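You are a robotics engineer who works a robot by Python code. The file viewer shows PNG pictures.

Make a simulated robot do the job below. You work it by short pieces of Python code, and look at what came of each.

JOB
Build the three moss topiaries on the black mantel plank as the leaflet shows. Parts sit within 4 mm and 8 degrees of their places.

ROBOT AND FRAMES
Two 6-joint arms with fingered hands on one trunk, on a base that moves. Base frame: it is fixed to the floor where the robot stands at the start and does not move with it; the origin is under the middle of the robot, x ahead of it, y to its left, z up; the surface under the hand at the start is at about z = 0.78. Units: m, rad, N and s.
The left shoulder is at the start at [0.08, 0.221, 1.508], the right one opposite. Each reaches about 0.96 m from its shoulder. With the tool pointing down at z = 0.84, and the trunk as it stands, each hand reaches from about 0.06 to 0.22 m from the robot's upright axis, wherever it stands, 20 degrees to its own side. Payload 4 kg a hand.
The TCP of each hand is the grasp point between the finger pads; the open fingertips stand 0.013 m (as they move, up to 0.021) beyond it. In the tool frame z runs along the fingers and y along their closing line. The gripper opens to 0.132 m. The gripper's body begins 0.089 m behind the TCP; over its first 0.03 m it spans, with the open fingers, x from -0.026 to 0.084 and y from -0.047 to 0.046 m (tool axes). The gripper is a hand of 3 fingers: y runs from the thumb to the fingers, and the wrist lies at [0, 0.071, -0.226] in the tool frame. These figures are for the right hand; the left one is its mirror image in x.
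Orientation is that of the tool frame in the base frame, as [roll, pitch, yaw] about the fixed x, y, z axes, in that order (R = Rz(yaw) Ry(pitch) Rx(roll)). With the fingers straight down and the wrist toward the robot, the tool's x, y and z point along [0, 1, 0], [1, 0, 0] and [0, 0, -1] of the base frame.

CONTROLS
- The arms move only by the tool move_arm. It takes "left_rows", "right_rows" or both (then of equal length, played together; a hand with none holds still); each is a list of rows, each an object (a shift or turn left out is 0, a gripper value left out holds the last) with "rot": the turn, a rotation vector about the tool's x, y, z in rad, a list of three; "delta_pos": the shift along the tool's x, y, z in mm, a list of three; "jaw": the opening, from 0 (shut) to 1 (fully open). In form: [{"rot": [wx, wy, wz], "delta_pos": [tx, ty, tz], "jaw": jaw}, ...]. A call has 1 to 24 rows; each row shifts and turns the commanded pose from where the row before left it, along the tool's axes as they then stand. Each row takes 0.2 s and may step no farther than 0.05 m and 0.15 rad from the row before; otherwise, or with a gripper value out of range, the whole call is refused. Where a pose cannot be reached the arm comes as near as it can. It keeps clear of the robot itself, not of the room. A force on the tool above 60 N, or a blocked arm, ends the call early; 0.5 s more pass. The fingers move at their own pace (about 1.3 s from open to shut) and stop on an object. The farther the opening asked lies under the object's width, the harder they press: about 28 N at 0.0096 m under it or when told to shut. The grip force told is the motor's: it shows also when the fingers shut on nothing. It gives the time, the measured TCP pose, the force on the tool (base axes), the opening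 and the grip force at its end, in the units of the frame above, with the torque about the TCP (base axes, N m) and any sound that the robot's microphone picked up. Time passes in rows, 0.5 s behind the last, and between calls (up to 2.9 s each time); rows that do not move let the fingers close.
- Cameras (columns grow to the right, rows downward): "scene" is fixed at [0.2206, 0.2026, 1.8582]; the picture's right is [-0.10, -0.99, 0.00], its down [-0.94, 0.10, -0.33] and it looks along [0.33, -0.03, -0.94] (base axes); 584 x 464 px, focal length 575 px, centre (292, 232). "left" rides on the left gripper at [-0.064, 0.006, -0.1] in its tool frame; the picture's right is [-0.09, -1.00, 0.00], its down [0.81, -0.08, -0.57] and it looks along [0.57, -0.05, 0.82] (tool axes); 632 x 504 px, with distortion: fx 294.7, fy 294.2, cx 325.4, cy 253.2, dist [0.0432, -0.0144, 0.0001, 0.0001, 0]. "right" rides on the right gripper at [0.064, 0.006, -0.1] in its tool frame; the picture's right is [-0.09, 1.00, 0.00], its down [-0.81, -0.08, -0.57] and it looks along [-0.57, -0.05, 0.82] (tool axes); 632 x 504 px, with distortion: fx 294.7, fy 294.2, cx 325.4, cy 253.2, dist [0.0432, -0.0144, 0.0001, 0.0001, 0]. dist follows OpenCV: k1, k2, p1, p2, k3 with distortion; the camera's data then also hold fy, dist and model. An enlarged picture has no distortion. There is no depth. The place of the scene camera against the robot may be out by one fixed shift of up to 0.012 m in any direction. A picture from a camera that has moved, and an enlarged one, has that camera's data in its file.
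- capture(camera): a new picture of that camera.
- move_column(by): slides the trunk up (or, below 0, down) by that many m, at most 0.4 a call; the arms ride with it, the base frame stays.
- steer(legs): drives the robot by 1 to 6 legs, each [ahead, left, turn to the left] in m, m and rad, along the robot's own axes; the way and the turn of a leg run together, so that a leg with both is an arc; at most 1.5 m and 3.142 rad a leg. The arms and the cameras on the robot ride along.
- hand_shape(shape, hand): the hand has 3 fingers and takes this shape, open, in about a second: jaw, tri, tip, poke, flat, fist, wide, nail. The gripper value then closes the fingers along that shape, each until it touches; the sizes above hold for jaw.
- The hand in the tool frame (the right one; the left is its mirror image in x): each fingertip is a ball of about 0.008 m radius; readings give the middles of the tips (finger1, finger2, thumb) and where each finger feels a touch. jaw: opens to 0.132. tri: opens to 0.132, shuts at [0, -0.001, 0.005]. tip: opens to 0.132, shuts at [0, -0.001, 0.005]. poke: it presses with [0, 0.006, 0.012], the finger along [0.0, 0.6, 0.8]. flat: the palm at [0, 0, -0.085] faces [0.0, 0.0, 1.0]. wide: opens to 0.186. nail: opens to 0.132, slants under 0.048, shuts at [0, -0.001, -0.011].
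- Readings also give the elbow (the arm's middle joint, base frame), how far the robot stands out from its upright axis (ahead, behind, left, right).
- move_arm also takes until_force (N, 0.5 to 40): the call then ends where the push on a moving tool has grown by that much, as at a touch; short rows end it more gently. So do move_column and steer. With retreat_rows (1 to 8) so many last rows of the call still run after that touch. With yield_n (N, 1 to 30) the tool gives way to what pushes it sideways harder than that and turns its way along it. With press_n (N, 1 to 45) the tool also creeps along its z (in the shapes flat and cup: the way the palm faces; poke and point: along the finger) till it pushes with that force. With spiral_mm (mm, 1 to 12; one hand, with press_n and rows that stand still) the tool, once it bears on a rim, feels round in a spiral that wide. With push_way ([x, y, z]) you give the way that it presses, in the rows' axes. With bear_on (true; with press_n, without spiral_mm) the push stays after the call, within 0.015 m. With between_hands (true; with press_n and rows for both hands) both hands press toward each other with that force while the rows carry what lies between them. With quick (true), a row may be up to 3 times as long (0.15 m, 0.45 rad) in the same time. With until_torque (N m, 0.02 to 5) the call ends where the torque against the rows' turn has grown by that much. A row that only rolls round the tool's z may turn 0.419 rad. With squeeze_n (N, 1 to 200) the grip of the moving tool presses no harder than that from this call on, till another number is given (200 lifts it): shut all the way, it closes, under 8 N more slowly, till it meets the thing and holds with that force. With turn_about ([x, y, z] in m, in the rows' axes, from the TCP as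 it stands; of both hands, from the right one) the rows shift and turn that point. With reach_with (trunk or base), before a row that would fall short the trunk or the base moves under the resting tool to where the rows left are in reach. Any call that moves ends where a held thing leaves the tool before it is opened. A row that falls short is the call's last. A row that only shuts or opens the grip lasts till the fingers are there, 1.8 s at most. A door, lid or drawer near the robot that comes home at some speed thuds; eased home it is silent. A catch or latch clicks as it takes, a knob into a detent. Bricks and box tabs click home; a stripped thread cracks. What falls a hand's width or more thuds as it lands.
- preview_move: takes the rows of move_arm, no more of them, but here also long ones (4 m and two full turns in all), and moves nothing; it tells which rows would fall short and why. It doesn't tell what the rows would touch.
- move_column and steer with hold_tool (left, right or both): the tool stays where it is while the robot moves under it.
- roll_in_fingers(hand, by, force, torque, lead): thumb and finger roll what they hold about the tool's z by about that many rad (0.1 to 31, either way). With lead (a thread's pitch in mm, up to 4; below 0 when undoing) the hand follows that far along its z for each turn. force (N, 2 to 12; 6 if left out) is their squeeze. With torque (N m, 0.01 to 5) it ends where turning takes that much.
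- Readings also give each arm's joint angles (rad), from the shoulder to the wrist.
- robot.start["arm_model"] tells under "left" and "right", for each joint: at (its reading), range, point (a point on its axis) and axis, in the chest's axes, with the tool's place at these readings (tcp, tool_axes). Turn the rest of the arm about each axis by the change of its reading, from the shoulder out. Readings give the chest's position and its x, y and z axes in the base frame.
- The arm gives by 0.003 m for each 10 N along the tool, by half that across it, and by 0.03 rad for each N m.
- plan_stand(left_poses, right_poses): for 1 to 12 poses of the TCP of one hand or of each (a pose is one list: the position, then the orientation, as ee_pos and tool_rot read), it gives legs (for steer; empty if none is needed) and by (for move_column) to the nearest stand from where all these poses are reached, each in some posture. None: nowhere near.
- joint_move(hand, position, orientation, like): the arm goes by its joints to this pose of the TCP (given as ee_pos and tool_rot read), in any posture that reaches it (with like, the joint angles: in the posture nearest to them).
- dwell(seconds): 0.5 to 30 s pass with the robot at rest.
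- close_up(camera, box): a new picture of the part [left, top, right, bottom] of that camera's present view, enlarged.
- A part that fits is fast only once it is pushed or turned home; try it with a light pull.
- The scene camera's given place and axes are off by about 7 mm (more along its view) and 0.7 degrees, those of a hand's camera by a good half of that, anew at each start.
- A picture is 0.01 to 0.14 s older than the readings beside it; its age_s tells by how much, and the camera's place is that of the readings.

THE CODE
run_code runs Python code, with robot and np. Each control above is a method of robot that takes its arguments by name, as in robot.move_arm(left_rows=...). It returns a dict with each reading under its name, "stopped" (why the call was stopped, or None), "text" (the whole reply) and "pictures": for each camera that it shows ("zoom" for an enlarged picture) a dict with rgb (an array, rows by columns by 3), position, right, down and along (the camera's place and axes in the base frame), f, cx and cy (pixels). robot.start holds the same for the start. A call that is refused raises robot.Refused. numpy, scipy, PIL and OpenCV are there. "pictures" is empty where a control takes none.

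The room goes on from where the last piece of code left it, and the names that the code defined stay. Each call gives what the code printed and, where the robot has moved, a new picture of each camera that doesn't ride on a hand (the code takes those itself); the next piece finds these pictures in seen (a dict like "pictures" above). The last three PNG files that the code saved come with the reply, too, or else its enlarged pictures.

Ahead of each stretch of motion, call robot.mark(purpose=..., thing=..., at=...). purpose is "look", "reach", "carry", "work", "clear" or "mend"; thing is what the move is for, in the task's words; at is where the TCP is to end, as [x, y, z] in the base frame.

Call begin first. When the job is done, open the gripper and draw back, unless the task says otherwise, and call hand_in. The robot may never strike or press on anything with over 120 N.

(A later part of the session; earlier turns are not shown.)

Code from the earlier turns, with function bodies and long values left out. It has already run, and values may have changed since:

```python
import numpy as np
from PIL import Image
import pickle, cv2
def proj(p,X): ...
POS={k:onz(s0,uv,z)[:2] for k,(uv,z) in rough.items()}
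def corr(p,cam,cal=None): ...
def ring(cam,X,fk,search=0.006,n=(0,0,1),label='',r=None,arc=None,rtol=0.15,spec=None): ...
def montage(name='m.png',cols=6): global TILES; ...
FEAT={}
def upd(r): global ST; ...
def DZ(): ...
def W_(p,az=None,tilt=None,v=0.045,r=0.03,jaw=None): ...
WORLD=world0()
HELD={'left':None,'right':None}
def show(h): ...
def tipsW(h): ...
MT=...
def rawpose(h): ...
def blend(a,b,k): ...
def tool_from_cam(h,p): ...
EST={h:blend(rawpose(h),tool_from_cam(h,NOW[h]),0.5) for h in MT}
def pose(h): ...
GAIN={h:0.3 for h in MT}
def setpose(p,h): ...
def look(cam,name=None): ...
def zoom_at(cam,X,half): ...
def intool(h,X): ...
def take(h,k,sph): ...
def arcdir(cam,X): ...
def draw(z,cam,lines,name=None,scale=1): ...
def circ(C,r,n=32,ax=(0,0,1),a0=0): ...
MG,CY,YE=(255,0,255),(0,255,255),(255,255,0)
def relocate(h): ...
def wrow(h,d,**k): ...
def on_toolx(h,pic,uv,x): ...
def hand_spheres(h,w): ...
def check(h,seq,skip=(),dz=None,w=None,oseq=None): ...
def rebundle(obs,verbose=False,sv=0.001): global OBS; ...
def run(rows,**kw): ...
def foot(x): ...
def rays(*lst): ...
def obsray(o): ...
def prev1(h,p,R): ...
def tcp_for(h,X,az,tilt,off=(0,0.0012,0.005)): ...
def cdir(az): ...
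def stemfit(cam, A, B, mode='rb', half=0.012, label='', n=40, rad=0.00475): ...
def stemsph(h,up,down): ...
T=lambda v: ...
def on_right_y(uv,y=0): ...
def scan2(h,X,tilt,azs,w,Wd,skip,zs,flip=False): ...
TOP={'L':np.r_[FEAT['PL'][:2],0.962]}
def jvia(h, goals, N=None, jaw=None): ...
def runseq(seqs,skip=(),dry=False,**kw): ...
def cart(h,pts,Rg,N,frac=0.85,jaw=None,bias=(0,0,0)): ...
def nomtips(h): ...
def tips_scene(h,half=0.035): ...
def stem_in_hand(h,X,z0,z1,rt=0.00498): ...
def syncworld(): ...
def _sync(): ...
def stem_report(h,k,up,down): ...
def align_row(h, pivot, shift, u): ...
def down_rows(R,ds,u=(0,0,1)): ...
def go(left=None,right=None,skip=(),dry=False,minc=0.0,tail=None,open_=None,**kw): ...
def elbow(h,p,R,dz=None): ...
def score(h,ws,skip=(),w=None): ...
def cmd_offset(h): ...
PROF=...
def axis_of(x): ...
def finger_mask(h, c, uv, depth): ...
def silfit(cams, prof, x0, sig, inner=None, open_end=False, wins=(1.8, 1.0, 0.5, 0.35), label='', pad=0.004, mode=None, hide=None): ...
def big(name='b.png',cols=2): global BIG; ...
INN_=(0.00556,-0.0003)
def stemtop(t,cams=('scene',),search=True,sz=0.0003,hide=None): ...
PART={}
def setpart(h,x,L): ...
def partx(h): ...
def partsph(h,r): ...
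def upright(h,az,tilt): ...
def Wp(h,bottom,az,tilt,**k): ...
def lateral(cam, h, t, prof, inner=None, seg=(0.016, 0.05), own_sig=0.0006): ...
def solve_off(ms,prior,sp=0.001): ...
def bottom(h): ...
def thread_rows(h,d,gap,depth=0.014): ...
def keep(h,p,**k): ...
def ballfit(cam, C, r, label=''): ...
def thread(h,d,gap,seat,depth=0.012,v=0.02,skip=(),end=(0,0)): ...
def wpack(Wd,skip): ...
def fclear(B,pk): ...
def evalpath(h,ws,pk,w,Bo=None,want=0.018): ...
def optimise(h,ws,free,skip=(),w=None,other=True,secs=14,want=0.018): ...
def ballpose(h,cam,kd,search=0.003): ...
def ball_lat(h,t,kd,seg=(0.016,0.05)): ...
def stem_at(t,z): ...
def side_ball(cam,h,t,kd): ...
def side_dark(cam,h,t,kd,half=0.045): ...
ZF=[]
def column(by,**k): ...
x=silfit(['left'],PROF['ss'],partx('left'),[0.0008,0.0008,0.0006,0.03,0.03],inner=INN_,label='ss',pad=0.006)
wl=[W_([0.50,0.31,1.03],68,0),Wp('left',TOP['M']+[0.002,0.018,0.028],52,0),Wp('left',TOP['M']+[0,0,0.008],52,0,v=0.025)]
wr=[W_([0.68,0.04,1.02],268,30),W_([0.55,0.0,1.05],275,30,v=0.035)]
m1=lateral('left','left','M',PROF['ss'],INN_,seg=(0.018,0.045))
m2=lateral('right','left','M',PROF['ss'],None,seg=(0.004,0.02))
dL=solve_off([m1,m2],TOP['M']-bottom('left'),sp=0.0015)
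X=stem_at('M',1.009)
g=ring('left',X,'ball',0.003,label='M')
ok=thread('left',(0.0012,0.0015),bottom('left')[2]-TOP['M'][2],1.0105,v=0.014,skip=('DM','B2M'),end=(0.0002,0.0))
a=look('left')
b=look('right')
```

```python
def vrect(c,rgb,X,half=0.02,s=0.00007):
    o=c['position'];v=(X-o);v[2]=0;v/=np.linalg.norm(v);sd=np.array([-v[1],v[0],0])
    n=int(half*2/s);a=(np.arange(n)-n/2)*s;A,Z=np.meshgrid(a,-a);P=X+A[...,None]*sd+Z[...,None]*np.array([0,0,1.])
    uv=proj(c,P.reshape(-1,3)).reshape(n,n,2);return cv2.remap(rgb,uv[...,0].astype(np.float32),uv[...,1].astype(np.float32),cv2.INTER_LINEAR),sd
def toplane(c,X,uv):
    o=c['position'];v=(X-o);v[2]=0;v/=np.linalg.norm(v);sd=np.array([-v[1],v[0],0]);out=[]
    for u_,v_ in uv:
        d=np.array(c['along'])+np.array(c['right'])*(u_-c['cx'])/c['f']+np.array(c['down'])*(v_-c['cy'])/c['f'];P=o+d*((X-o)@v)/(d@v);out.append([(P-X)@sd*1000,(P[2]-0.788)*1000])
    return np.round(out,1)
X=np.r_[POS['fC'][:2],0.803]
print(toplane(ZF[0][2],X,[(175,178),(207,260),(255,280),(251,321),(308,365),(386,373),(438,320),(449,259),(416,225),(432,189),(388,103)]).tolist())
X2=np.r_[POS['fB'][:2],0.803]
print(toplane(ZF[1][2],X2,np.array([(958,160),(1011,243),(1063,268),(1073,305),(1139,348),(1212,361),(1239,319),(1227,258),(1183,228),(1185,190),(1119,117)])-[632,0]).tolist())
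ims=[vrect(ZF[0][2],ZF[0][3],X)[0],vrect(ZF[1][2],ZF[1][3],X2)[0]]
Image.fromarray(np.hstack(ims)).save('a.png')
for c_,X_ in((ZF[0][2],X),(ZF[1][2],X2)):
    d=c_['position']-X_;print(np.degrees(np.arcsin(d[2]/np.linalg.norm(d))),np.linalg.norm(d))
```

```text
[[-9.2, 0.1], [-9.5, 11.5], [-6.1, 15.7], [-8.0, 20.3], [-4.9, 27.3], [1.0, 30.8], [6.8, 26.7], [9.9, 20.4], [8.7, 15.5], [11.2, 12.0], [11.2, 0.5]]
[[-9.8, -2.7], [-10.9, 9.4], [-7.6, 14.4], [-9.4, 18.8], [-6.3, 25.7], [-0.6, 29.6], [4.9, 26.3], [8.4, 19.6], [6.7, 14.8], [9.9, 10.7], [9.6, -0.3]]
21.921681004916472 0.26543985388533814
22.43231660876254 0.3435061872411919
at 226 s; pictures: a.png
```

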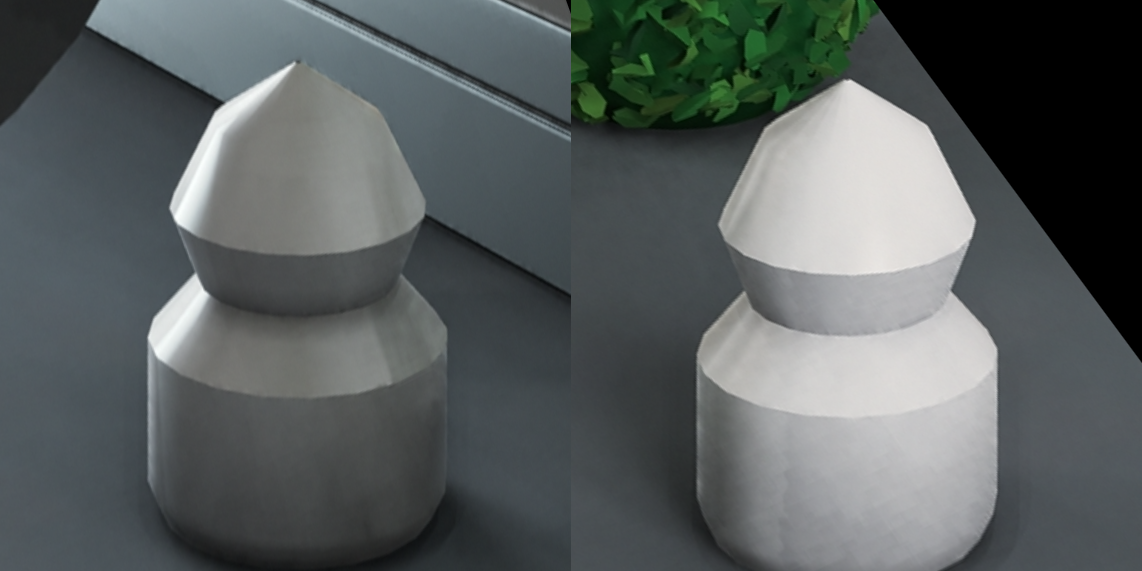

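```python
PROF['fin']=[(0.0003,0),(0.0058,-0.0035),(0.009,-0.010),(0.007,-0.015),(0.0105,-0.019),(0.0105,-0.0304),(0.010,-0.031)]
HELD['left']=None;WORLD['S3M']=[(*FEAT['PM'][:2],0.0092,1.009,1.027)]
scan2('left',POS['fC'],0,(330,338,345,352,0,8),0.036,WORLD,('fC','mat'),(0.8056,0.85,0.95))
scan2('right',TOP['M'],30,(235,245,255,265),0.052,WORLD,('DM','S3M'),(1.094,1.042))
for t in 'LMR':scan2('left',TOP[t],0,(15,30,45,60),0.036,WORLD,('D'+t,),(TOP[t][2]+0.026,TOP[t][2]+0.005))
```

```text
0 330  | [ 0.88  0.57 -1.8   0.97] (0.0131, 'plank', 5) | [ 1.07  0.6  -1.93  1.05] (0.0244, 'BM', 17) | [ 1.36  0.68 -2.16  1.25] (0.0288, 'B2M', 17)
0 338  | [ 0.93  0.62 -1.74  1.09] (0.0172, 'plank', 5) | [ 1.12  0.64 -1.87  1.18] (0.03, 'BM', 17) | [ 1.4   0.72 -2.09  1.37] (0.0346, 'B2M', 17)
0 345  | [ 0.98  0.65 -1.69  1.19] (0.0211, 'plank', 5) | [ 1.16  0.67 -1.81  1.28] (0.0355, 'BM', 20) | [ 1.43  0.73 -2.03  1.48] (0.0402, 'B2M', 17)
0 352  | [ 1.03  0.67 -1.63  1.29] (0.0219, 'plank', 0) | [ 1.2   0.69 -1.74  1.38] (0.0382, 'B2M', 22) | [ 1.47  0.74 -1.96  1.58] (0.0461, 'B2M', 17)
0 0  | [ 1.08  0.69 -1.56  1.41] (0.0179, 'plank', 3) | [ 1.24  0.7  -1.67  1.5 ] (0.0366, 'BL', 18) | [ 1.51  0.74 -1.88  1.69] (0.0511, 'BL', 3)
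0 8  | [ 1.13  0.7  -1.48  1.52] (0.0137, 'plank', 3) | [ 1.28  0.7  -1.59  1.61] (0.0317, 'BL', 15) | [ 1.55  0.72 -1.81  1.8 ] (0.0483, 'BL', 3)
30 235  | [ 1.96 -0.63 -1.65 -1.76] (0.0744, 'B2M', 0) | [ 1.89 -0.63 -1.53 -1.68] (0.028, 'B2M', 0)
30 245  | [ 1.98 -0.49 -1.56 -1.91] (0.0745, 'B2M', 0) | [ 1.91 -0.49 -1.44 -1.85] (0.0281, 'B2M', 0)
30 255  | [ 1.99 -0.33 -1.5  -2.07] (0.0745, 'B2M', 0) | [ 1.92 -0.34 -1.36 -2.03] (0.0281, 'B2M', 0)
30 265  | [ 1.98 -0.17 -1.45 -2.24] (0.0745, 'B2M', 0) | [ 1.9  -0.17 -1.31 -2.22] (0.0282, 'B2M', 0)
0 15  | [ 1.9   0.78 -1.98  1.89] (0.0327, 'BL', 0) | [ 1.86  0.76 -1.93  1.85] (0.0139, 'BL', 0)
0 30  | [ 1.96  0.71 -1.83  2.08] (0.0326, 'BL', 0) | [ 1.92  0.7  -1.78  2.04] (0.0138, 'BL', 0)
0 45  | [ 2.01  0.6  -1.69  2.28] (0.0326, 'BL', 0) | [ 1.97  0.6  -1.64  2.25] (0.0137, 'BL', 0)
0 60  | [ 2.05  0.47 -1.57  2.5 ] (0.0325, 'BL', 0) | [ 2.01  0.47 -1.52  2.47] (0.0137, 'BL', 0)
0 15  | [ 2.12  0.78 -2.05  2.33] (0.0642, 'S3M', 1) | [ 2.1   0.76 -2.01  2.28] (0.0441, 'S3M', 1)
0 30  | [ 2.17  0.64 -1.95  2.49] (0.0643, 'S3M', 1) | [ 2.15  0.63 -1.9   2.46] (0.0442, 'S3M', 1)
0 45  | [ 2.22  0.47 -1.86  2.67] (0.0642, 'S3M', 2) | [ 2.2   0.47 -1.8   2.64] (0.0441, 'S3M', 2)
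0 60  | [ 2.25  0.29 -1.8   2.86] (0.0642, 'S3M', 2) | [ 2.23  0.28 -1.74  2.84] (0.044, 'S3M', 2)
0 15  | [ 2.01  0.6  -1.8   2.39] (0.0329, 'B2R', 2) | [ 1.98  0.6  -1.75  2.36] (0.0144, 'B2R', 2)
0 30  | [ 2.05  0.46 -1.7   2.59] (0.0331, 'B2R', 2) | [ 2.02  0.45 -1.64  2.57] (0.0147, 'B2R', 2)
0 45  | [ 2.09  0.28 -1.62  2.81] (0.0333, 'B2R', 2) | [ 2.06  0.28 -1.56  2.79] (0.015, 'B2R', 2)
0 60  | [ 2.1   0.09 -1.59  3.04] (0.0331, 'B2R', 0) | [ 2.07  0.09 -1.52  3.04] (0.0147, 'B2R', 0)
at 226 s; pictures: none, as the robot has not moved
```

```python
pL,RL=pose('left');pR,RR=pose('right')
def fin_tcp(P,az,z=0.8056): return tcp_for('left',[P[0],P[1],z],az,0,off=(0,0.003,0.0045))
GL=fin_tcp(POS['fC'],350,0.84)
wl=[keep('left',pL+cdir(52)*0.038+[0,0,0.008],v=0.025,r=0.02),W_([0.585,0.21,1.0],15,0),W_(GL+[0,0,0.06],352,0),W_(GL,350,0,v=0.03)]
wr=[W_([0.54,0.03,1.085],268,30,v=0.015),Wp('right',TOP['M']+[0.002,-0.03,0.025],250,30,v=0.03),Wp('right',TOP['M']+[0,0,0.008],250,30,v=0.02)]
if go(left=wl,right=wr,open_={'left':0.038},skip=('mat',),dry=True,minc=0.004):
    robot.mark(purpose='carry',thing='small moss ball to the middle stem (left hand goes to a finial)',at=[float(x) for x in wr[-1]['p']])
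    r=go(left=wl,right=wr,open_={'left':0.038},skip=('mat',),minc=0.004)
    TILES=[];BIG=[];look('scene');a=look('left');b=look('right');Image.fromarray(np.hstack([a['rgb'],b['rgb']])).save('b.png')
    C,u=ballpose('right','scene','sb');B=C-u*0.01465;pr=(TOP['M']-B)[:2];m=ball_lat('right','M','sb',seg=(0.022,0.04));print(pr*1000,pr@m[0]*1000)
    xf=silfit(['left'],PROF['fin'],[*POS['fC'][:2],0.819,0,0],[0.002,0.002,0.0005,0.002,0.002],label='fC',pad=0.004)
    montage('a.png');big('c.png')
```

```text
left: 13 rows, joint margin (0.16, 8), max dq 0.16, clearance (0.0062, 'S3M', 0, 0), other arm 0.024
  right: 13 rows, joint margin (0.3, 0), max dq 0.10, clearance (0.0051, 'DM', 48, 12), other arm 0.038
  preview: every row is in reach
  left: 13 rows, joint margin (0.16, 8), max dq 0.16, clearance (0.0062, 'S3M', 0, 0), other arm 0.024
  right: 13 rows, joint margin (0.3, 0), max dq 0.10, clearance (0.0051, 'DM', 48, 12), other arm 0.038
  left p [0.5881 0.211  0.8442] az 350.0 tilt -0.0 side 0.0 F [0.8, 0.3, -0.5] w 0.0378 gf 0.1 dz -0.058
    innov mm [ 0.2  1.  -1.1]
  right p [0.5014 0.1556 1.1   ] az 250.0 tilt 30.0 side 0.1 F [-0.4, 0.6, -0.2] w 0.0288 gf 5.1 dz -0.058
    innov mm [ 0.5 -0.6  0.4]
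  ball right in scene centre off [-0.97 -0.41  0.  ] r 18.78 n 72 ring r 7.13 q 0.97 tilt deg [ 0.3 -1.2]
  right: across [ 0.9133 -0.4073] -> 0.90 mm; stem r 4.94 off map 0.46; ball r 19.03 off [-0.89 -0.14 -0.9 ]
[0.8599 0.5159] 0.5752215337343402
  fit fC top [0.5862 0.2123 0.8174] tilt deg [0.2 0. ] moved mm [-2.3 -1.4 -1.6] inliers [(0.88, 189)]
at 231 s; pictures: scene, b.png, a.png, c.png
```

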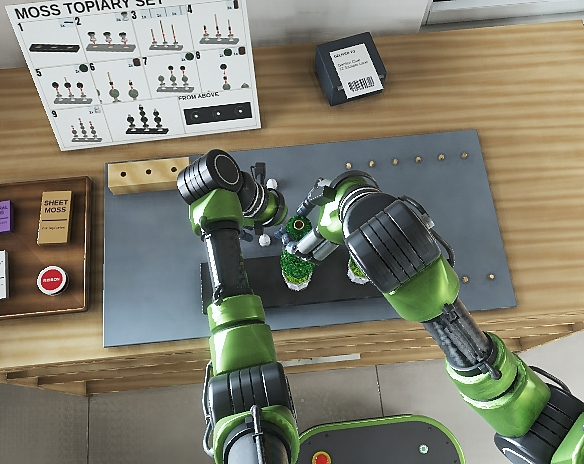

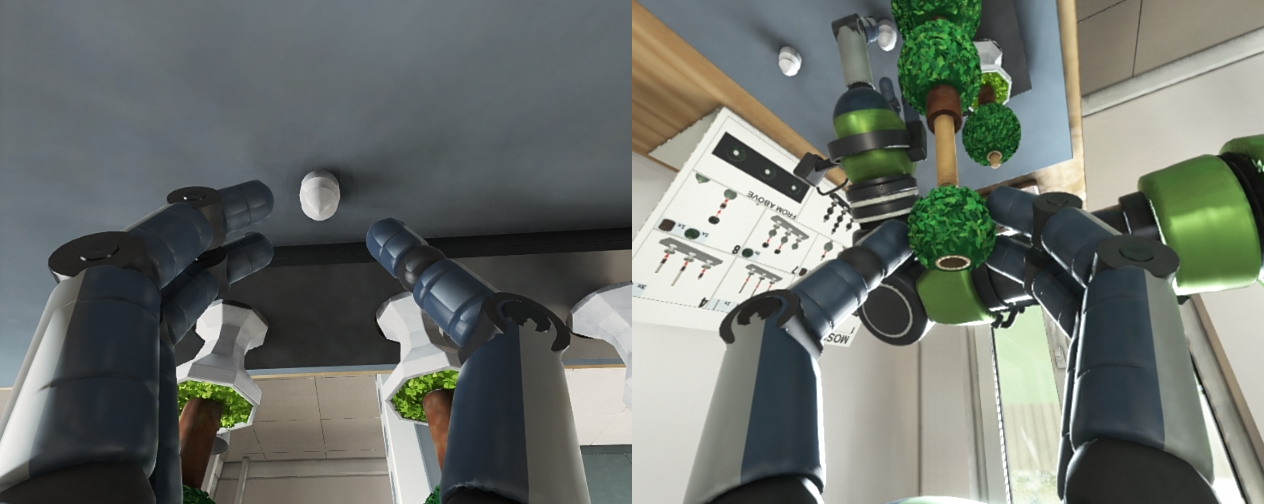

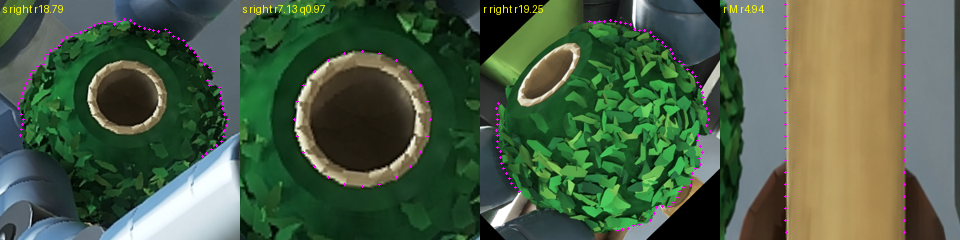

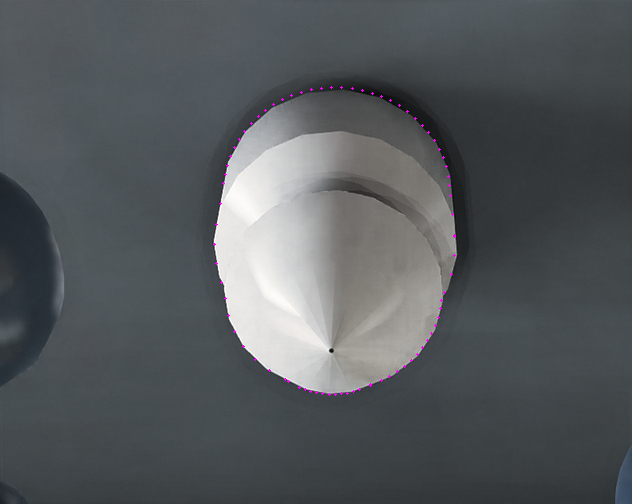

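```python
TILES=[];BIG=[]
xf=silfit(['left'],PROF['fin'],[0.587,0.2125,0.819,0,0],[0.002,0.002,0.0001,0.001,0.001],label='fC',pad=0.004)
xs=silfit(['scene'],PROF['fin'],[0.587,0.2125,0.819,0,0],[0.002,0.002,0.0001,0.001,0.001],label='fC',pad=0.004)
big('c.png')
d=solve_off([m],pr,sp=0.0004);print(d*1000)
robot.mark(purpose='carry',thing='small moss ball down the middle stem',at=[0.5025,0.156,1.049])
ok=thread('right',d,bottom('right')[2]-TOP['M'][2],1.0285,v=0.014,skip=('DM','S3M'),end=(0.0001,0.0));print(ok,bottom('right'))
look('scene');a=look('left');b=look('right');Image.fromarray(np.hstack([a['rgb'],b['rgb']])).save('b.png')
```

```text
fit fC top [0.5871 0.2122 0.8189] tilt deg [ 0. -0.] moved mm [ 0.1 -0.3 -0.1] inliers [(0.85, 151)]
  fit fC top [0.5877 0.2129 0.819 ] tilt deg [-0.  0.] moved mm [ 0.7  0.4 -0. ] inliers [(0.86, 131)]
[1.0712 0.4217]
  right p [0.5025 0.1557 1.0798] az 250.0 tilt 30.0 side 0.0 F [0.8, 0.4, 0.3] w 0.0288 gf 4.4 dz -0.058
  right: 4 rows, joint margin (0.55, 0), max dq 0.03, clearance (0.014, 'B2M', 48, 3), other arm 0.037
  right p [0.5027 0.1557 1.0493] az 250.0 tilt 30.0 side 0.0 F [0.0, -0.4, -0.7] w 0.0288 gf 4.9 dz -0.058
    innov mm [ 1.  -0.3 -0.7]
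True [0.5015 0.1586 1.0284]
at 233 s; pictures: scene, c.png, b.png
```

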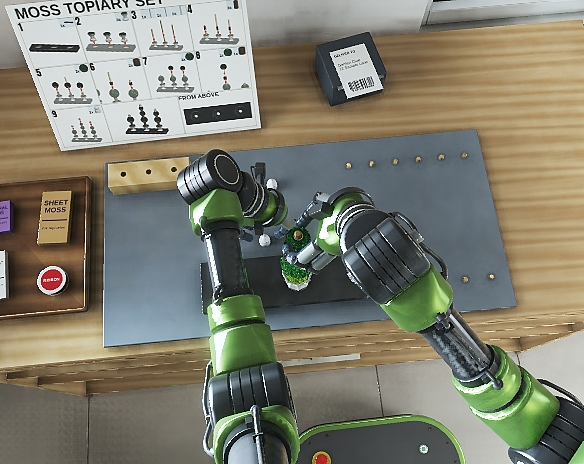

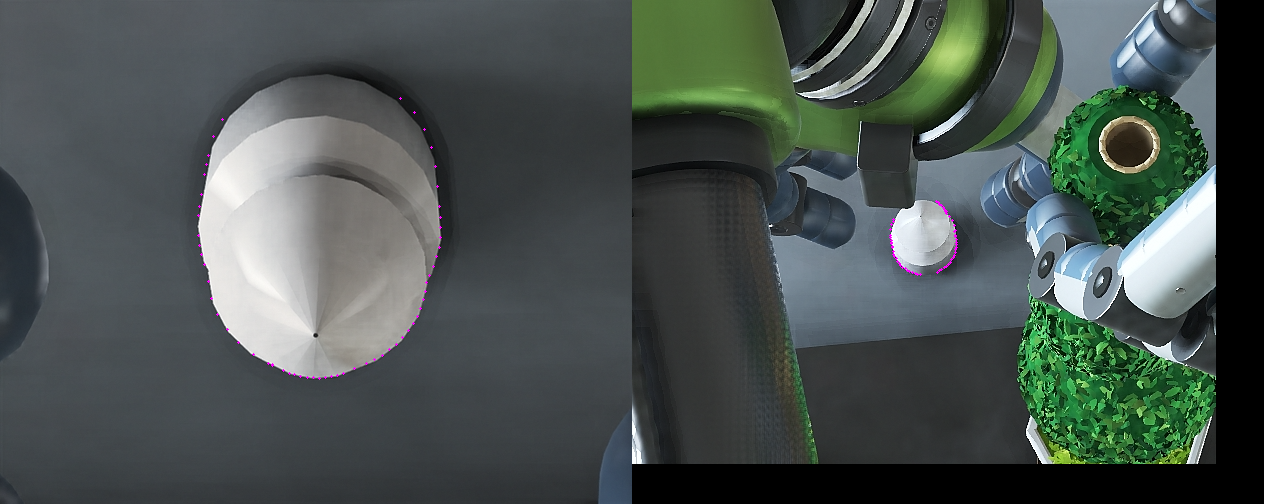

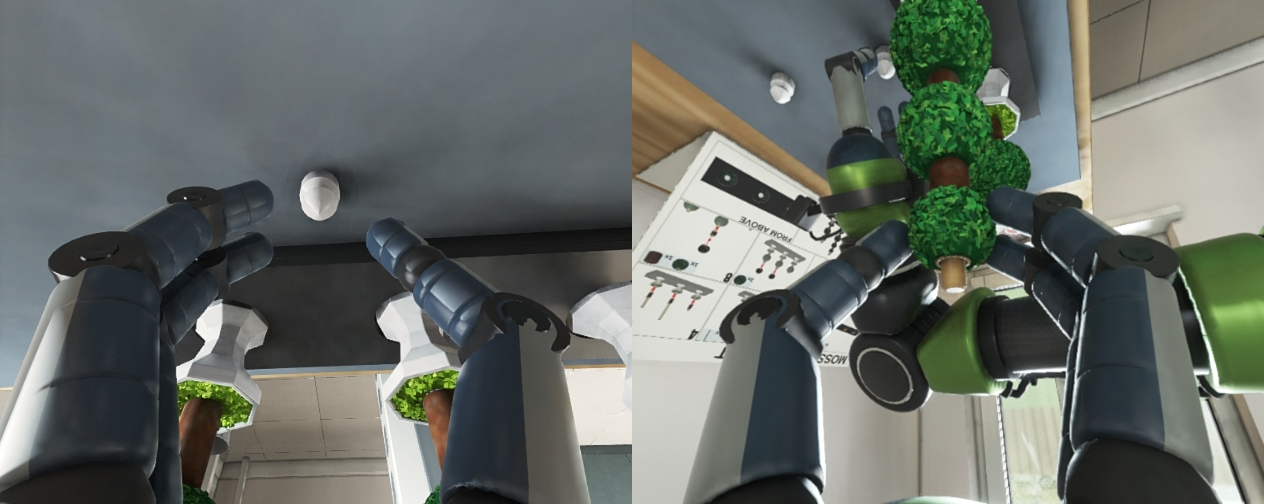

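```python
HELD['right']=None;WORLD['B3M']=[('sph',(*FEAT['PM'][:2],1.043),0.019)]
pR,RR=pose('right');PF=np.array([0.5868,0.2122,0.819])
wr=[keep('right',pR-RR[:,2]*0.03+cdir(250)*0.012,v=0.025,r=0.02),W_([0.545,0.03,1.09],262,30),W_([0.61,-0.10,0.985],280,30,v=0.04,jaw=0.13)]
GL=fin_tcp(PF,350);wl=[W_(GL,350,0,v=0.015)]
if go(left=wl,right=wr,open_={'right':0.056},skip=('mat','fC'),dry=True,minc=0.006):
    robot.mark(purpose='reach',thing='first white finial (right hand lets go and draws back)',at=[float(x) for x in GL])
    r=go(left=wl,right=wr,open_={'right':0.056},skip=('mat','fC'),minc=0.006)
    TILES=[];BIG=[];look('scene');a=look('left');b=look('right');Image.fromarray(np.hstack([a['rgb'],b['rgb']])).save('b.png')
    xf=silfit(['left'],PROF['fin'],[*PF,0,0],[0.002,0.002,0.001,0.001,0.001],label='fC',pad=0.004);print('in tool',pose('left')[1].T@(xf[:3]-pose('left')[0])*1000)
    big('c.png')
```

```text
left: 10 rows, joint margin (0.28, 0), max dq 0.02, clearance (0.0209, 'plank', 0, 9), other arm 0.037
  right: 10 rows, joint margin (-0.12, 9), max dq 0.17, clearance (0.0106, 'B3M', 1, 0), other arm 0.041
  preview: right hand would fall short: row 10, 11 (row 10: joint 6 at its end (1 is at the shoulder); short by 0.014 m and 0.035 rad; another posture of the arm reaches the last pose; with reach_with the robot looks for a place from which the rows are in reach)
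at 233 s; pictures: scene
```

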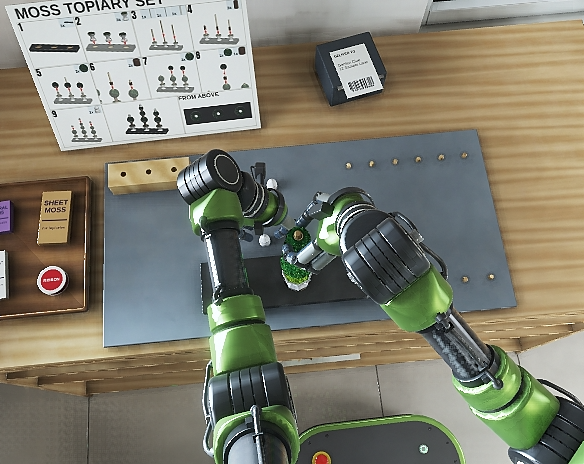

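```python
wr=[keep('right',pR-RR[:,2]*0.03+cdir(250)*0.012,v=0.025,r=0.02),W_([0.545,0.03,1.09],260,30),W_([0.595,-0.10,0.985],270,30,v=0.04,jaw=0.13)]
if go(left=wl,right=wr,open_={'right':0.056},skip=('mat','fC'),dry=True,minc=0.006):
    robot.mark(purpose='reach',thing='first white finial (right hand lets go and draws back)',at=[float(x) for x in GL])
    r=go(left=wl,right=wr,open_={'right':0.056},skip=('mat','fC'),minc=0.006)
    TILES=[];BIG=[];look('scene');a=look('left');b=look('right');Image.fromarray(np.hstack([a['rgb'],b['rgb']])).save('b.png')
    xf=silfit(['left'],PROF['fin'],[*PF,0,0],[0.002,0.002,0.001,0.001,0.001],label='fC',pad=0.004);print('in tool',pose('left')[1].T@(xf[:3]-pose('left')[0])*1000)
    big('c.png')
```

```text
left: 10 rows, joint margin (0.28, 0), max dq 0.02, clearance (0.0209, 'plank', 0, 9), other arm 0.037
  right: 10 rows, joint margin (0.07, 9), max dq 0.15, clearance (0.0105, 'B3M', 1, 0), other arm 0.041
  preview: every row is in reach
  left: 10 rows, joint margin (0.28, 0), max dq 0.02, clearance (0.0209, 'plank', 0, 9), other arm 0.037
  right: 10 rows, joint margin (0.07, 9), max dq 0.15, clearance (0.0105, 'B3M', 1, 0), other arm 0.041
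  left p [0.5863 0.2092 0.8101] az 350.0 tilt -0.0 side 0.0 F [-1.6, 0.2, -0.6] w 0.0378 gf 0.1 dz -0.060
    innov mm [-0.3 -0.5 -0.4]
  right p [ 0.5948 -0.0999  0.9846] az 269.9 tilt 30.1 side 0.0 F [0.2, -0.5, 0.6] w 0.1287 gf 0.0 dz -0.060
    innov mm [-0.8  0.5 -1.3]
  fit fC top [0.586  0.214  0.8175] tilt deg [ 0. -0.] moved mm [-0.8  1.8 -1.5] inliers [(0.82, 200)]
in tool [ 1.0527  4.6773 -7.4818]
at 238 s; pictures: scene, b.png, c.png
```

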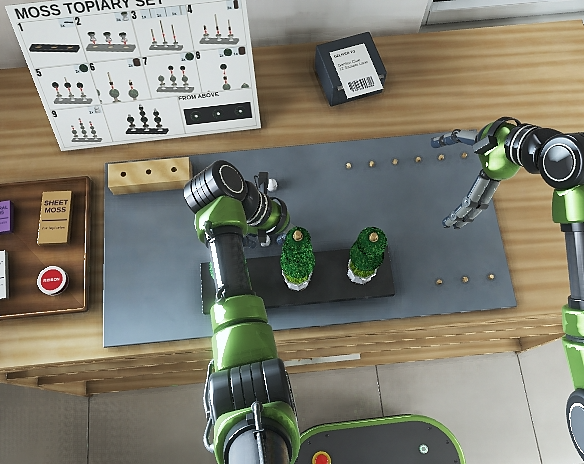

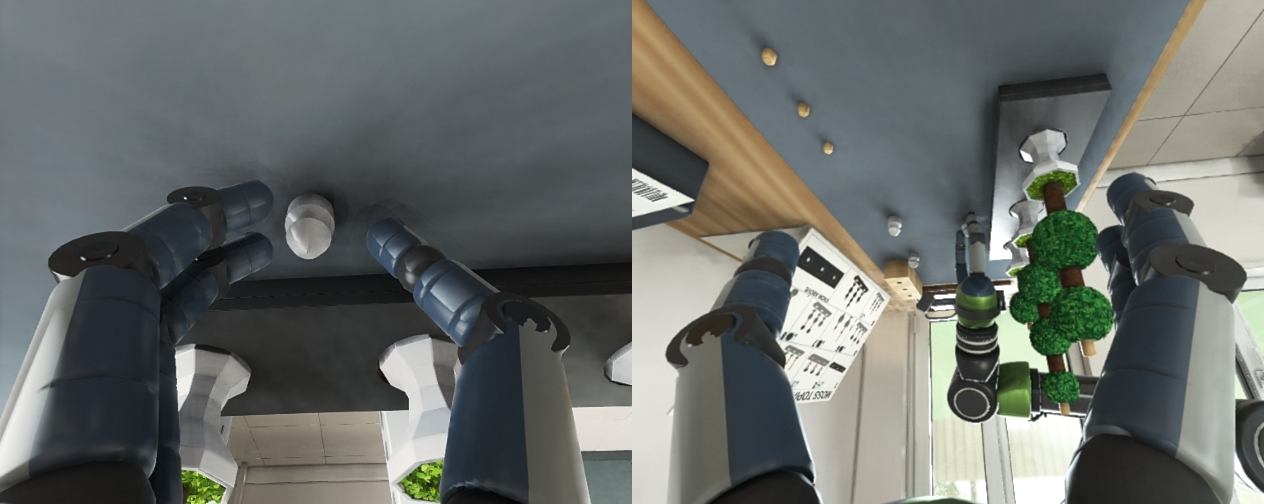

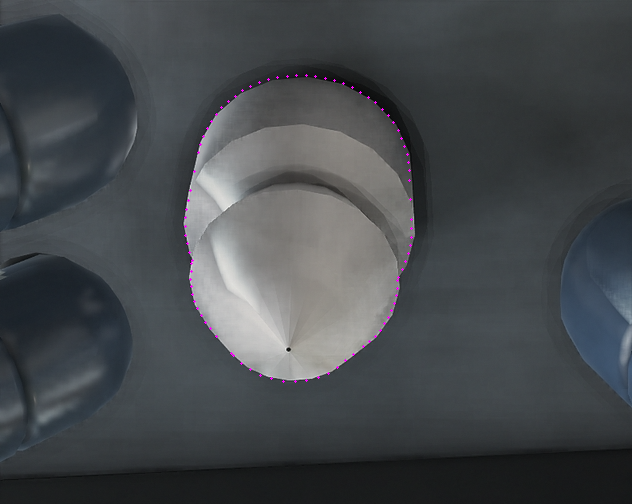

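```python
r=run({'left':[{'delta_pos':[0.3,1.5,0]},{'jaw':0}]},squeeze_n=7);show('left')
print([l for l in r['text'].split('\n') if l.startswith('left_') and ('finger' in l or 'touch' in l or 'tip' in l)])
TILES=[];BIG=[];look('scene');a=look('left')
p,R=pose('left');x0=np.r_[p+R@np.array([0.0005,0.003,-0.0078]),0,0]
xf=silfit(['left'],PROF['fin'],x0,[0.001,0.001,0.001,0.03,0.03],label='fC',pad=0.006);setpart('left',xf,0.031)
big('c.png')
```

```text
left p [0.5862 0.2107 0.81  ] az 350.0 tilt -0.0 side 0.0 F [-0.2, -0.1, 0.0] w 0.0107 gf 5.5 dz -0.060
['left_fingertips: [[-0.0128, 0.0108, 0.0057], [0.0124, 0.0141, 0.0046], [-0.0003, -0.0147, 0.0041]]', 'left_touch: [[-0.005, 0.0078, 0.0057], [0.0077, 0.0087, 0.006], [0.0001, -0.0076, 0.0044]]']
  fit fC top [0.5853 0.2131 0.8183] tilt deg [2.7 1.4] moved mm [-1.  -0.6  0.5] inliers [(1.0, 118)]
  in hand left top [ 1.3767  2.2693 -8.2756] u [-0.0422  0.0321 -0.9986] bottom [ 2.686   1.2744 22.6808]
at 240 s; pictures: scene, c.png
```

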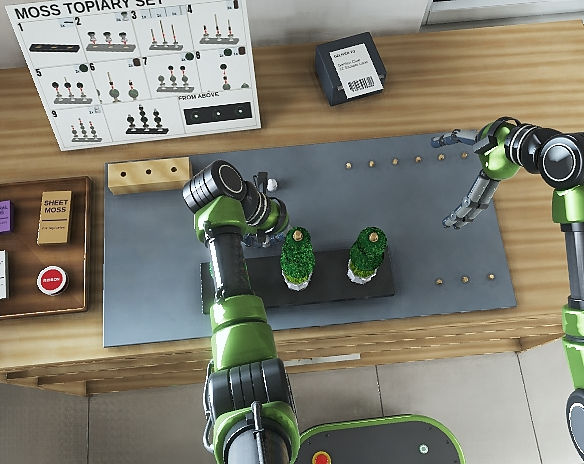

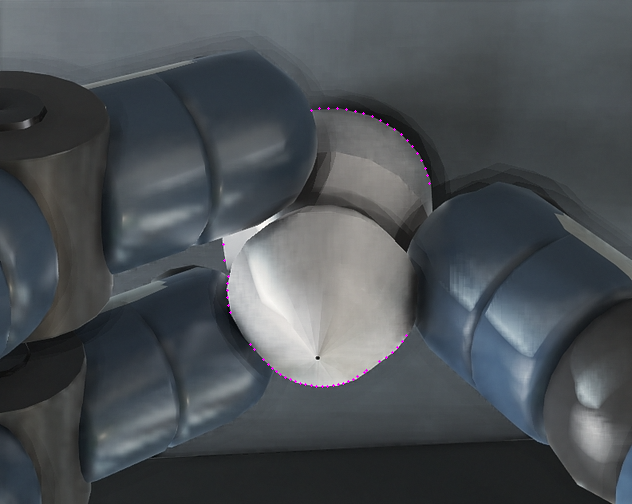

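```python
PROF['dow2']=[(0.0038,0),(0.00497,-0.0013),(0.00497,-0.008)]
def stemtop2(t,cams=('scene',),sz=0.0002):
    X=TOP[t].copy();return silfit(list(cams),PROF['dow2'],[*X,0,0],[0.002,0.002,sz,0.003,0.003],open_end=True,label='stem '+t,pad=0.008)[:3]
BIG=[]
for t in 'RM':
    x=stemtop2(t);print(t,(x-TOP[t])*1000);TOP[t]=x
look('right');
for t in 'RM':
    x=stemtop2(t,('right',),0.002);print(t,(x-TOP[t])*1000)
big('c.png')
PART['left']['u']=np.array([-0.02,0.015,-1.]);PART['left']['u']/=np.linalg.norm(PART['left']['u']);PART['left']['top']=np.array([0.0012,0.0021,-0.0083])
take('left','fC',partsph('left',0.0105))
pL=pose('left')[0]
wl=[keep('left',pL+[0,0,0.03],v=0.02,r=0.015),W_([0.60,0.18,0.98],358,0),W_([0.57,0.08,1.065],18,0),Wp('left',TOP['R']+[0.012,0.006,0.022],25,0),Wp('left',TOP['R']+[0,0,0.008],25,0,v=0.02)]
print(evalpath('left',wl,wpack(WORLD,('mat',)),0.012))
print(go(left=wl,skip=('mat',),dry=True,minc=0.004))
```

```text
fit stem R top [0.5007 0.0401 1.021 ] tilt deg [0. 0.] moved mm [-0.3 -0.7 -0. ] inliers [(0.93, 41)]
R [-0.2779 -0.6879 -0.0001]
  fit stem M top [0.5001 0.1589 1.071 ] tilt deg [0. 0.] moved mm [-0.1  0.2  0. ] inliers [(0.95, 39)]
M [-0.0599  0.2292  0.0015]
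  fit stem R top [0.5008 0.0413 1.0204] tilt deg [0. 0.] moved mm [ 0.1  1.2 -0.7] inliers [(0.78, 58)]
R [ 0.1361  1.2167 -0.6934]
  fit stem M top [0.5    0.1589 1.07  ] tilt deg [0. 0.] moved mm [-0.1  0.1 -1. ] inliers [(0.64, 36)]
M [-0.0816  0.0645 -1.0035]
(np.float64(14.530842762305411), {'rows': 10.0, 'clear': 0.008, 'lack': 0.0, 'margin': 0.12, 'elbow': 1.0, 'other': 1.0})
  left: 12 rows, joint margin (0.12, 4), max dq 0.19, clearance (0.008, 'DR', 49, 11), other arm 0.105
  preview: every row is in reach
True
at 240 s; pictures: scene, c.png
```

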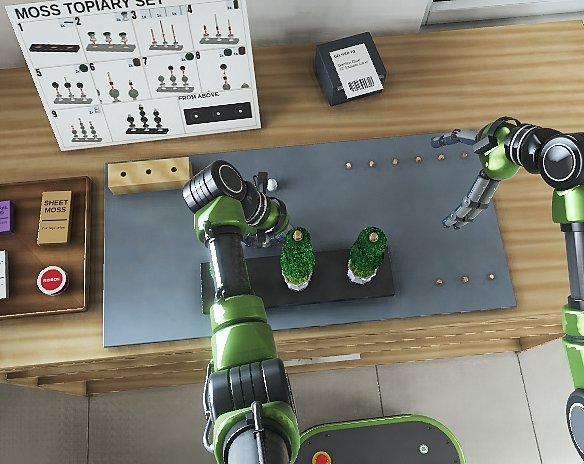

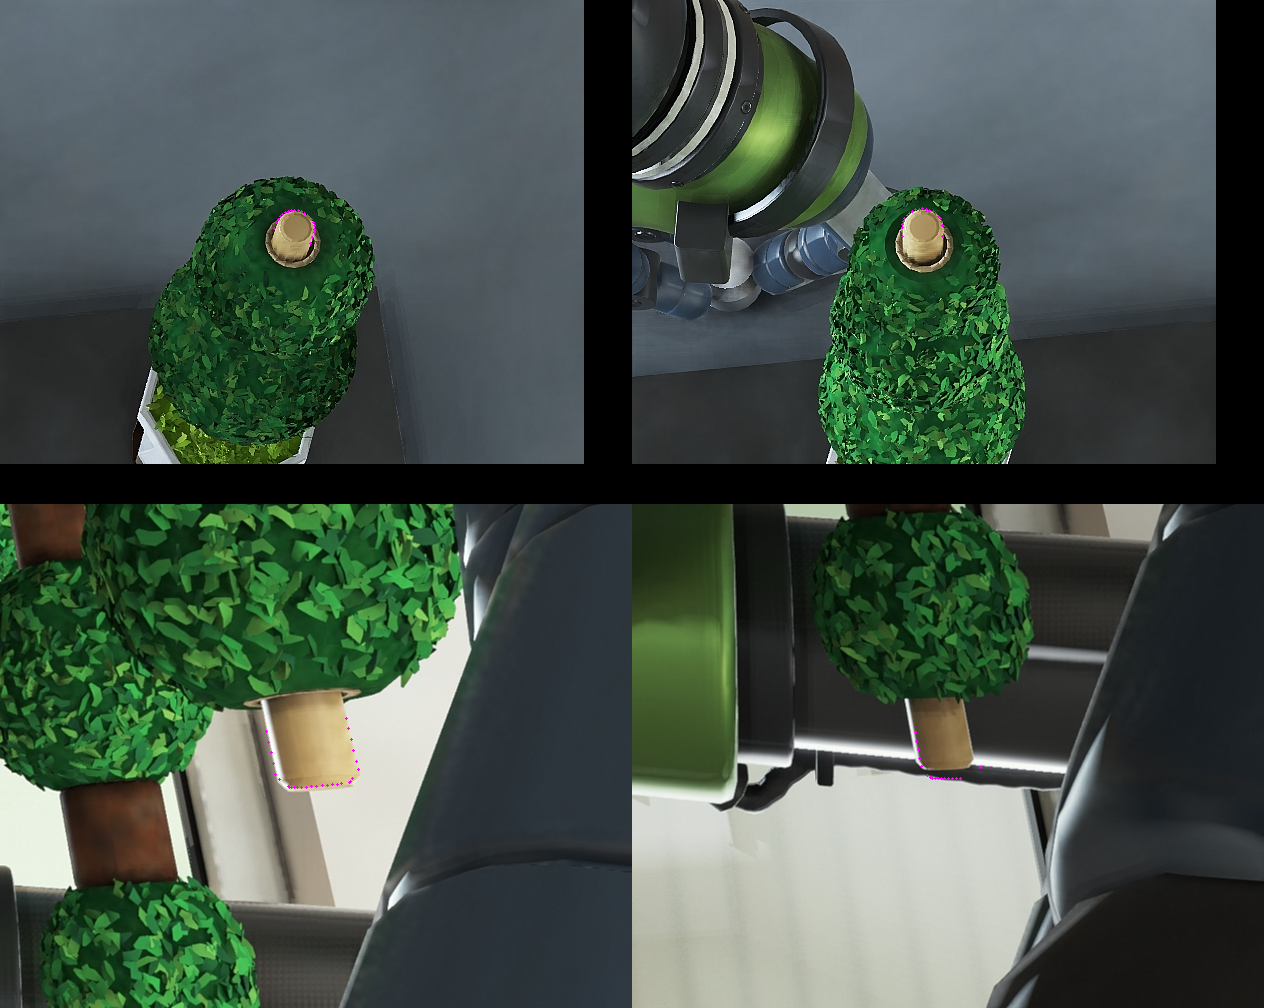

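```python
robot.mark(purpose='carry',thing='first white finial to the right stem',at=[float(x) for x in wl[-1]['p']])
r=go(left=wl,skip=('mat',),minc=0.004)
TILES=[];BIG=[];look('scene');a=look('left');b=look('right');Image.fromarray(np.hstack([a['rgb'],b['rgb']])).save('b.png')
xf=silfit(['left'],PROF['fin'],partx('left'),[0.0007,0.0007,0.0007,0.03,0.03],label='fC',pad=0.012);setpart('left',xf,0.031)
def side(cam,X,half=0.03):
    z=zoom_at(cam,X,half*1.15);c=corr(z,cam);im,sd=vrect(c,z['rgb'],X,half,2*half/900);return im,sd,2*half/900
im,sd,s=side('right',TOP['R']+[0,0,0.012]);Image.fromarray(im).save('a.png');print(sd,s)
big('c.png');print([l for l in r['text'].split('\n') if l.startswith('left_fingertips')])
```

```text
left: 12 rows, joint margin (0.12, 4), max dq 0.19, clearance (0.008, 'DR', 49, 11), other arm 0.105
  left p [0.5031 0.0382 1.052 ] az 25.0 tilt -1.1 side 0.9 F [-0.5, 0.7, 0.0] w 0.0101 gf 4.9 dz -0.060
    innov mm [ 1.2 -2.4  0.8]
  fit fC top [0.5005 0.0403 1.0601] tilt deg [0.6 3.5] moved mm [-0.4  1.  -0.3] inliers [(1.0, 96)]
  in hand left top [ 1.1511  3.156  -8.001 ] u [-0.0546  0.0668 -0.9963] bottom [ 2.8452  1.0853 22.8833]
[-0.9485 -0.3167  0.    ] 6.666666666666667e-05
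['left_fingertips: [[-0.0124, 0.0111, 0.0052], [0.0124, 0.0141, 0.0046], [-0.0002, -0.0139, 0.0034]]']
at 243 s; pictures: scene, b.png, a.png, c.png
```

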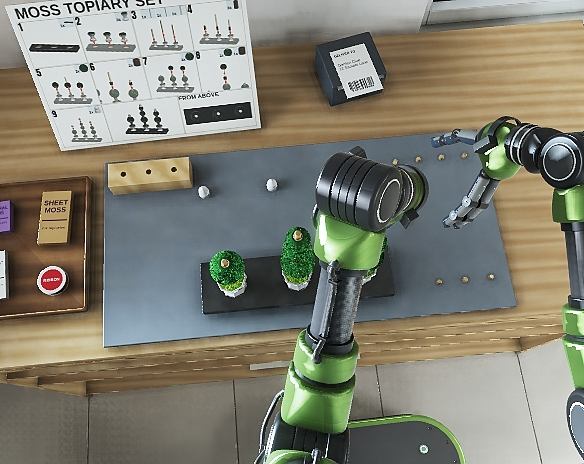

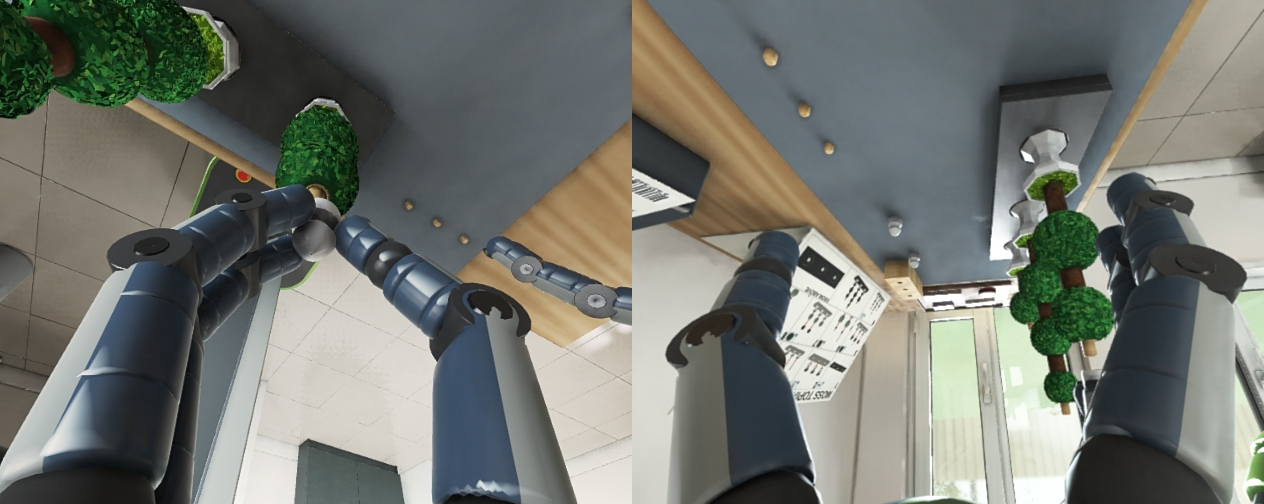

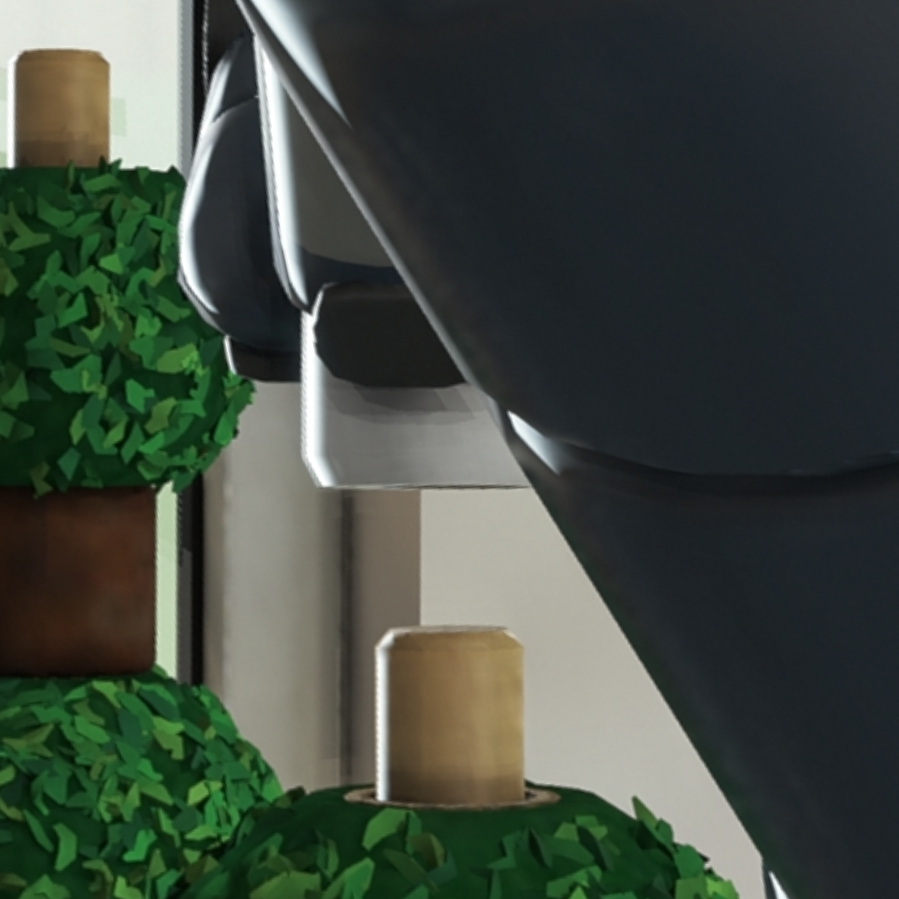

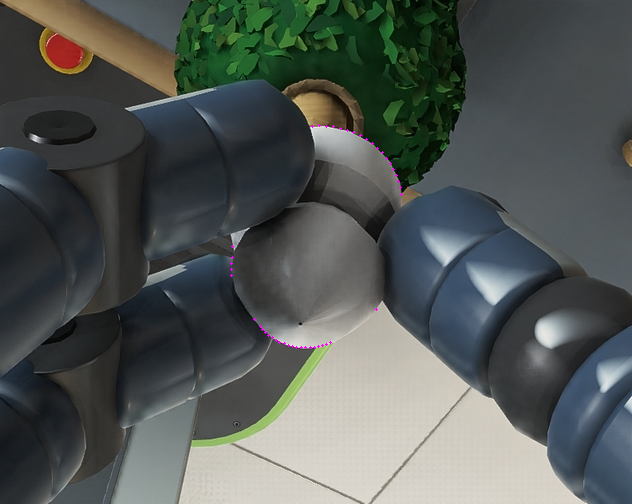

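```python
PROF['fin']=[(0.0003,0),(0.0058,-0.0035),(0.0089,-0.010),(0.007,-0.015),(0.0104,-0.019),(0.0104,-0.029),(0.0094,-0.031)]
TILES=[];BIG=[]
xf=silfit(['left'],PROF['fin'],partx('left'),[0.0007,0.0007,0.0007,0.03,0.03],label='fC',pad=0.012);setpart('left',xf,0.031)
def circ3(r,h):
    l=[l for l in r['text'].split('\n') if l.startswith(h+'_fingertips')][0];P=np.array(eval(l.split(':',1)[1]))
    A=2*(P[1:,:2]-P[0,:2]);b=(P[1:,:2]**2).sum(1)-(P[0,:2]**2).sum();c=np.linalg.solve(A,b);n=np.cross(P[1]-P[0],P[2]-P[0]);n/=n[2]
    print('  tips circle',c*1000,np.linalg.norm(P[0,:2]-c)*1000,'normal',-n)
circ3(r,'left')
X=stem_at('R',1.0095)
g=ring('left',X,'ball',0.003,label='R');print((g['C']-X)*1000,g['r'],g['q'])
z=zoom_at('left',TOP['R'],0.02);c=corr(z,'left')
t_=np.linspace(0,2*np.pi,60);cir=lambda C,r_:C+r_*np.c_[np.cos(t_),np.sin(t_),0*t_]
im=draw(z,'left',[(cir(X,0.00715),MG),(cir(X,0.005),YE),(cir(bottom('left'),0.0094),(0,255,255))]);Image.fromarray(im).resize((1264,1008)).save('b.png')
print((TOP['R']-bottom('left'))*1000);montage('a.png')
```

```text
fit fC top [0.5007 0.0404 1.0606] tilt deg [-0.9  3. ] moved mm [0.2 0.2 0.5] inliers [(1.0, 100)]
  in hand left top [ 0.9362  3.2446 -8.5254] u [-0.0281  0.0701 -0.9971] bottom [ 1.8067  1.0724 22.3861]
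  tips circle [1.248  2.2834] 16.248059518892912 normal [-0.0311  0.0568 -1.    ]
[0.6547 1.0184 0.    ] 0.007008168650941839 0.5
[-0.4761  1.2879 -8.606 ]
at 243 s; pictures: b.png, a.png
```

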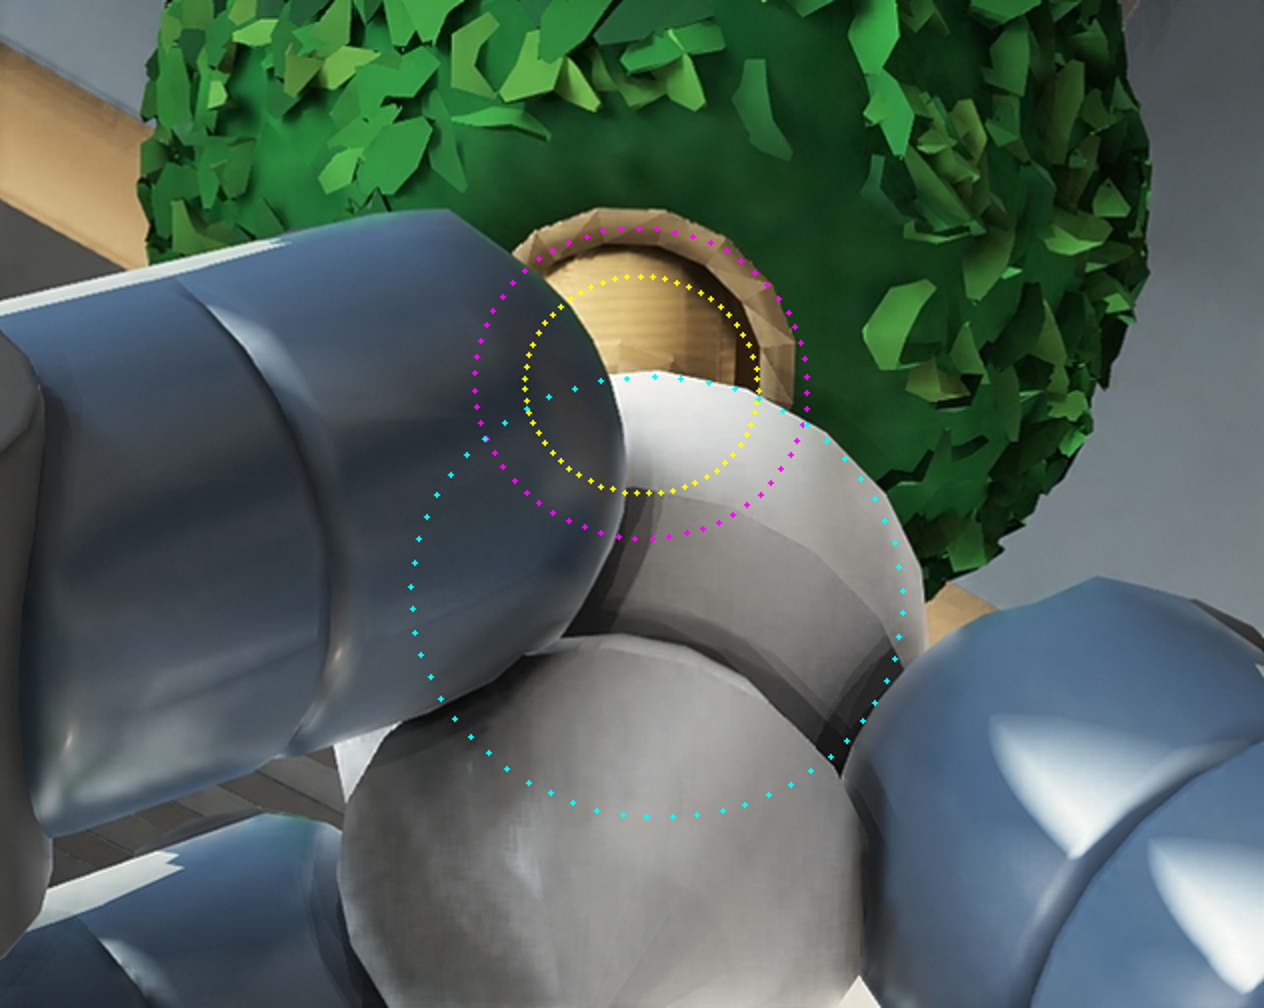

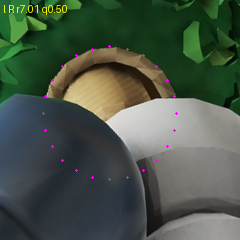

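```python
robot.mark(purpose='carry',thing='first white finial onto the right stem',at=[0.502,0.0405,1.031])
z0=bottom('left')[2]
r=run({'left':thread_rows('left',(-0.0003,0.0025),0.0092,0.0115)},until_force=3);show('left');print(r['stopped'],bottom('left'),'went',z0-bottom('left')[2])
TILES=[];BIG=[];look('scene');a=look('left');b=look('right')
im,sd,s=side('right',TOP['R']+[0,0,0.005]);Image.fromarray(im).save('a.png');circ3(r,'left')
z=zoom_at('left',TOP['R'],0.03);Image.fromarray(z['rgb']).save('b.png')
```

```text
left p [0.503  0.0394 1.0314] az 25.0 tilt -1.6 side 4.0 F [0.1, -0.8, 0.7] w 0.0101 gf 4.9 dz -0.059
None [0.5008 0.0413 1.0091] went 0.02059539913475783
  tips circle [1.248  2.2834] 16.248059518892912 normal [-0.0311  0.0568 -1.    ]
at 245 s; pictures: scene, a.png, b.png
```

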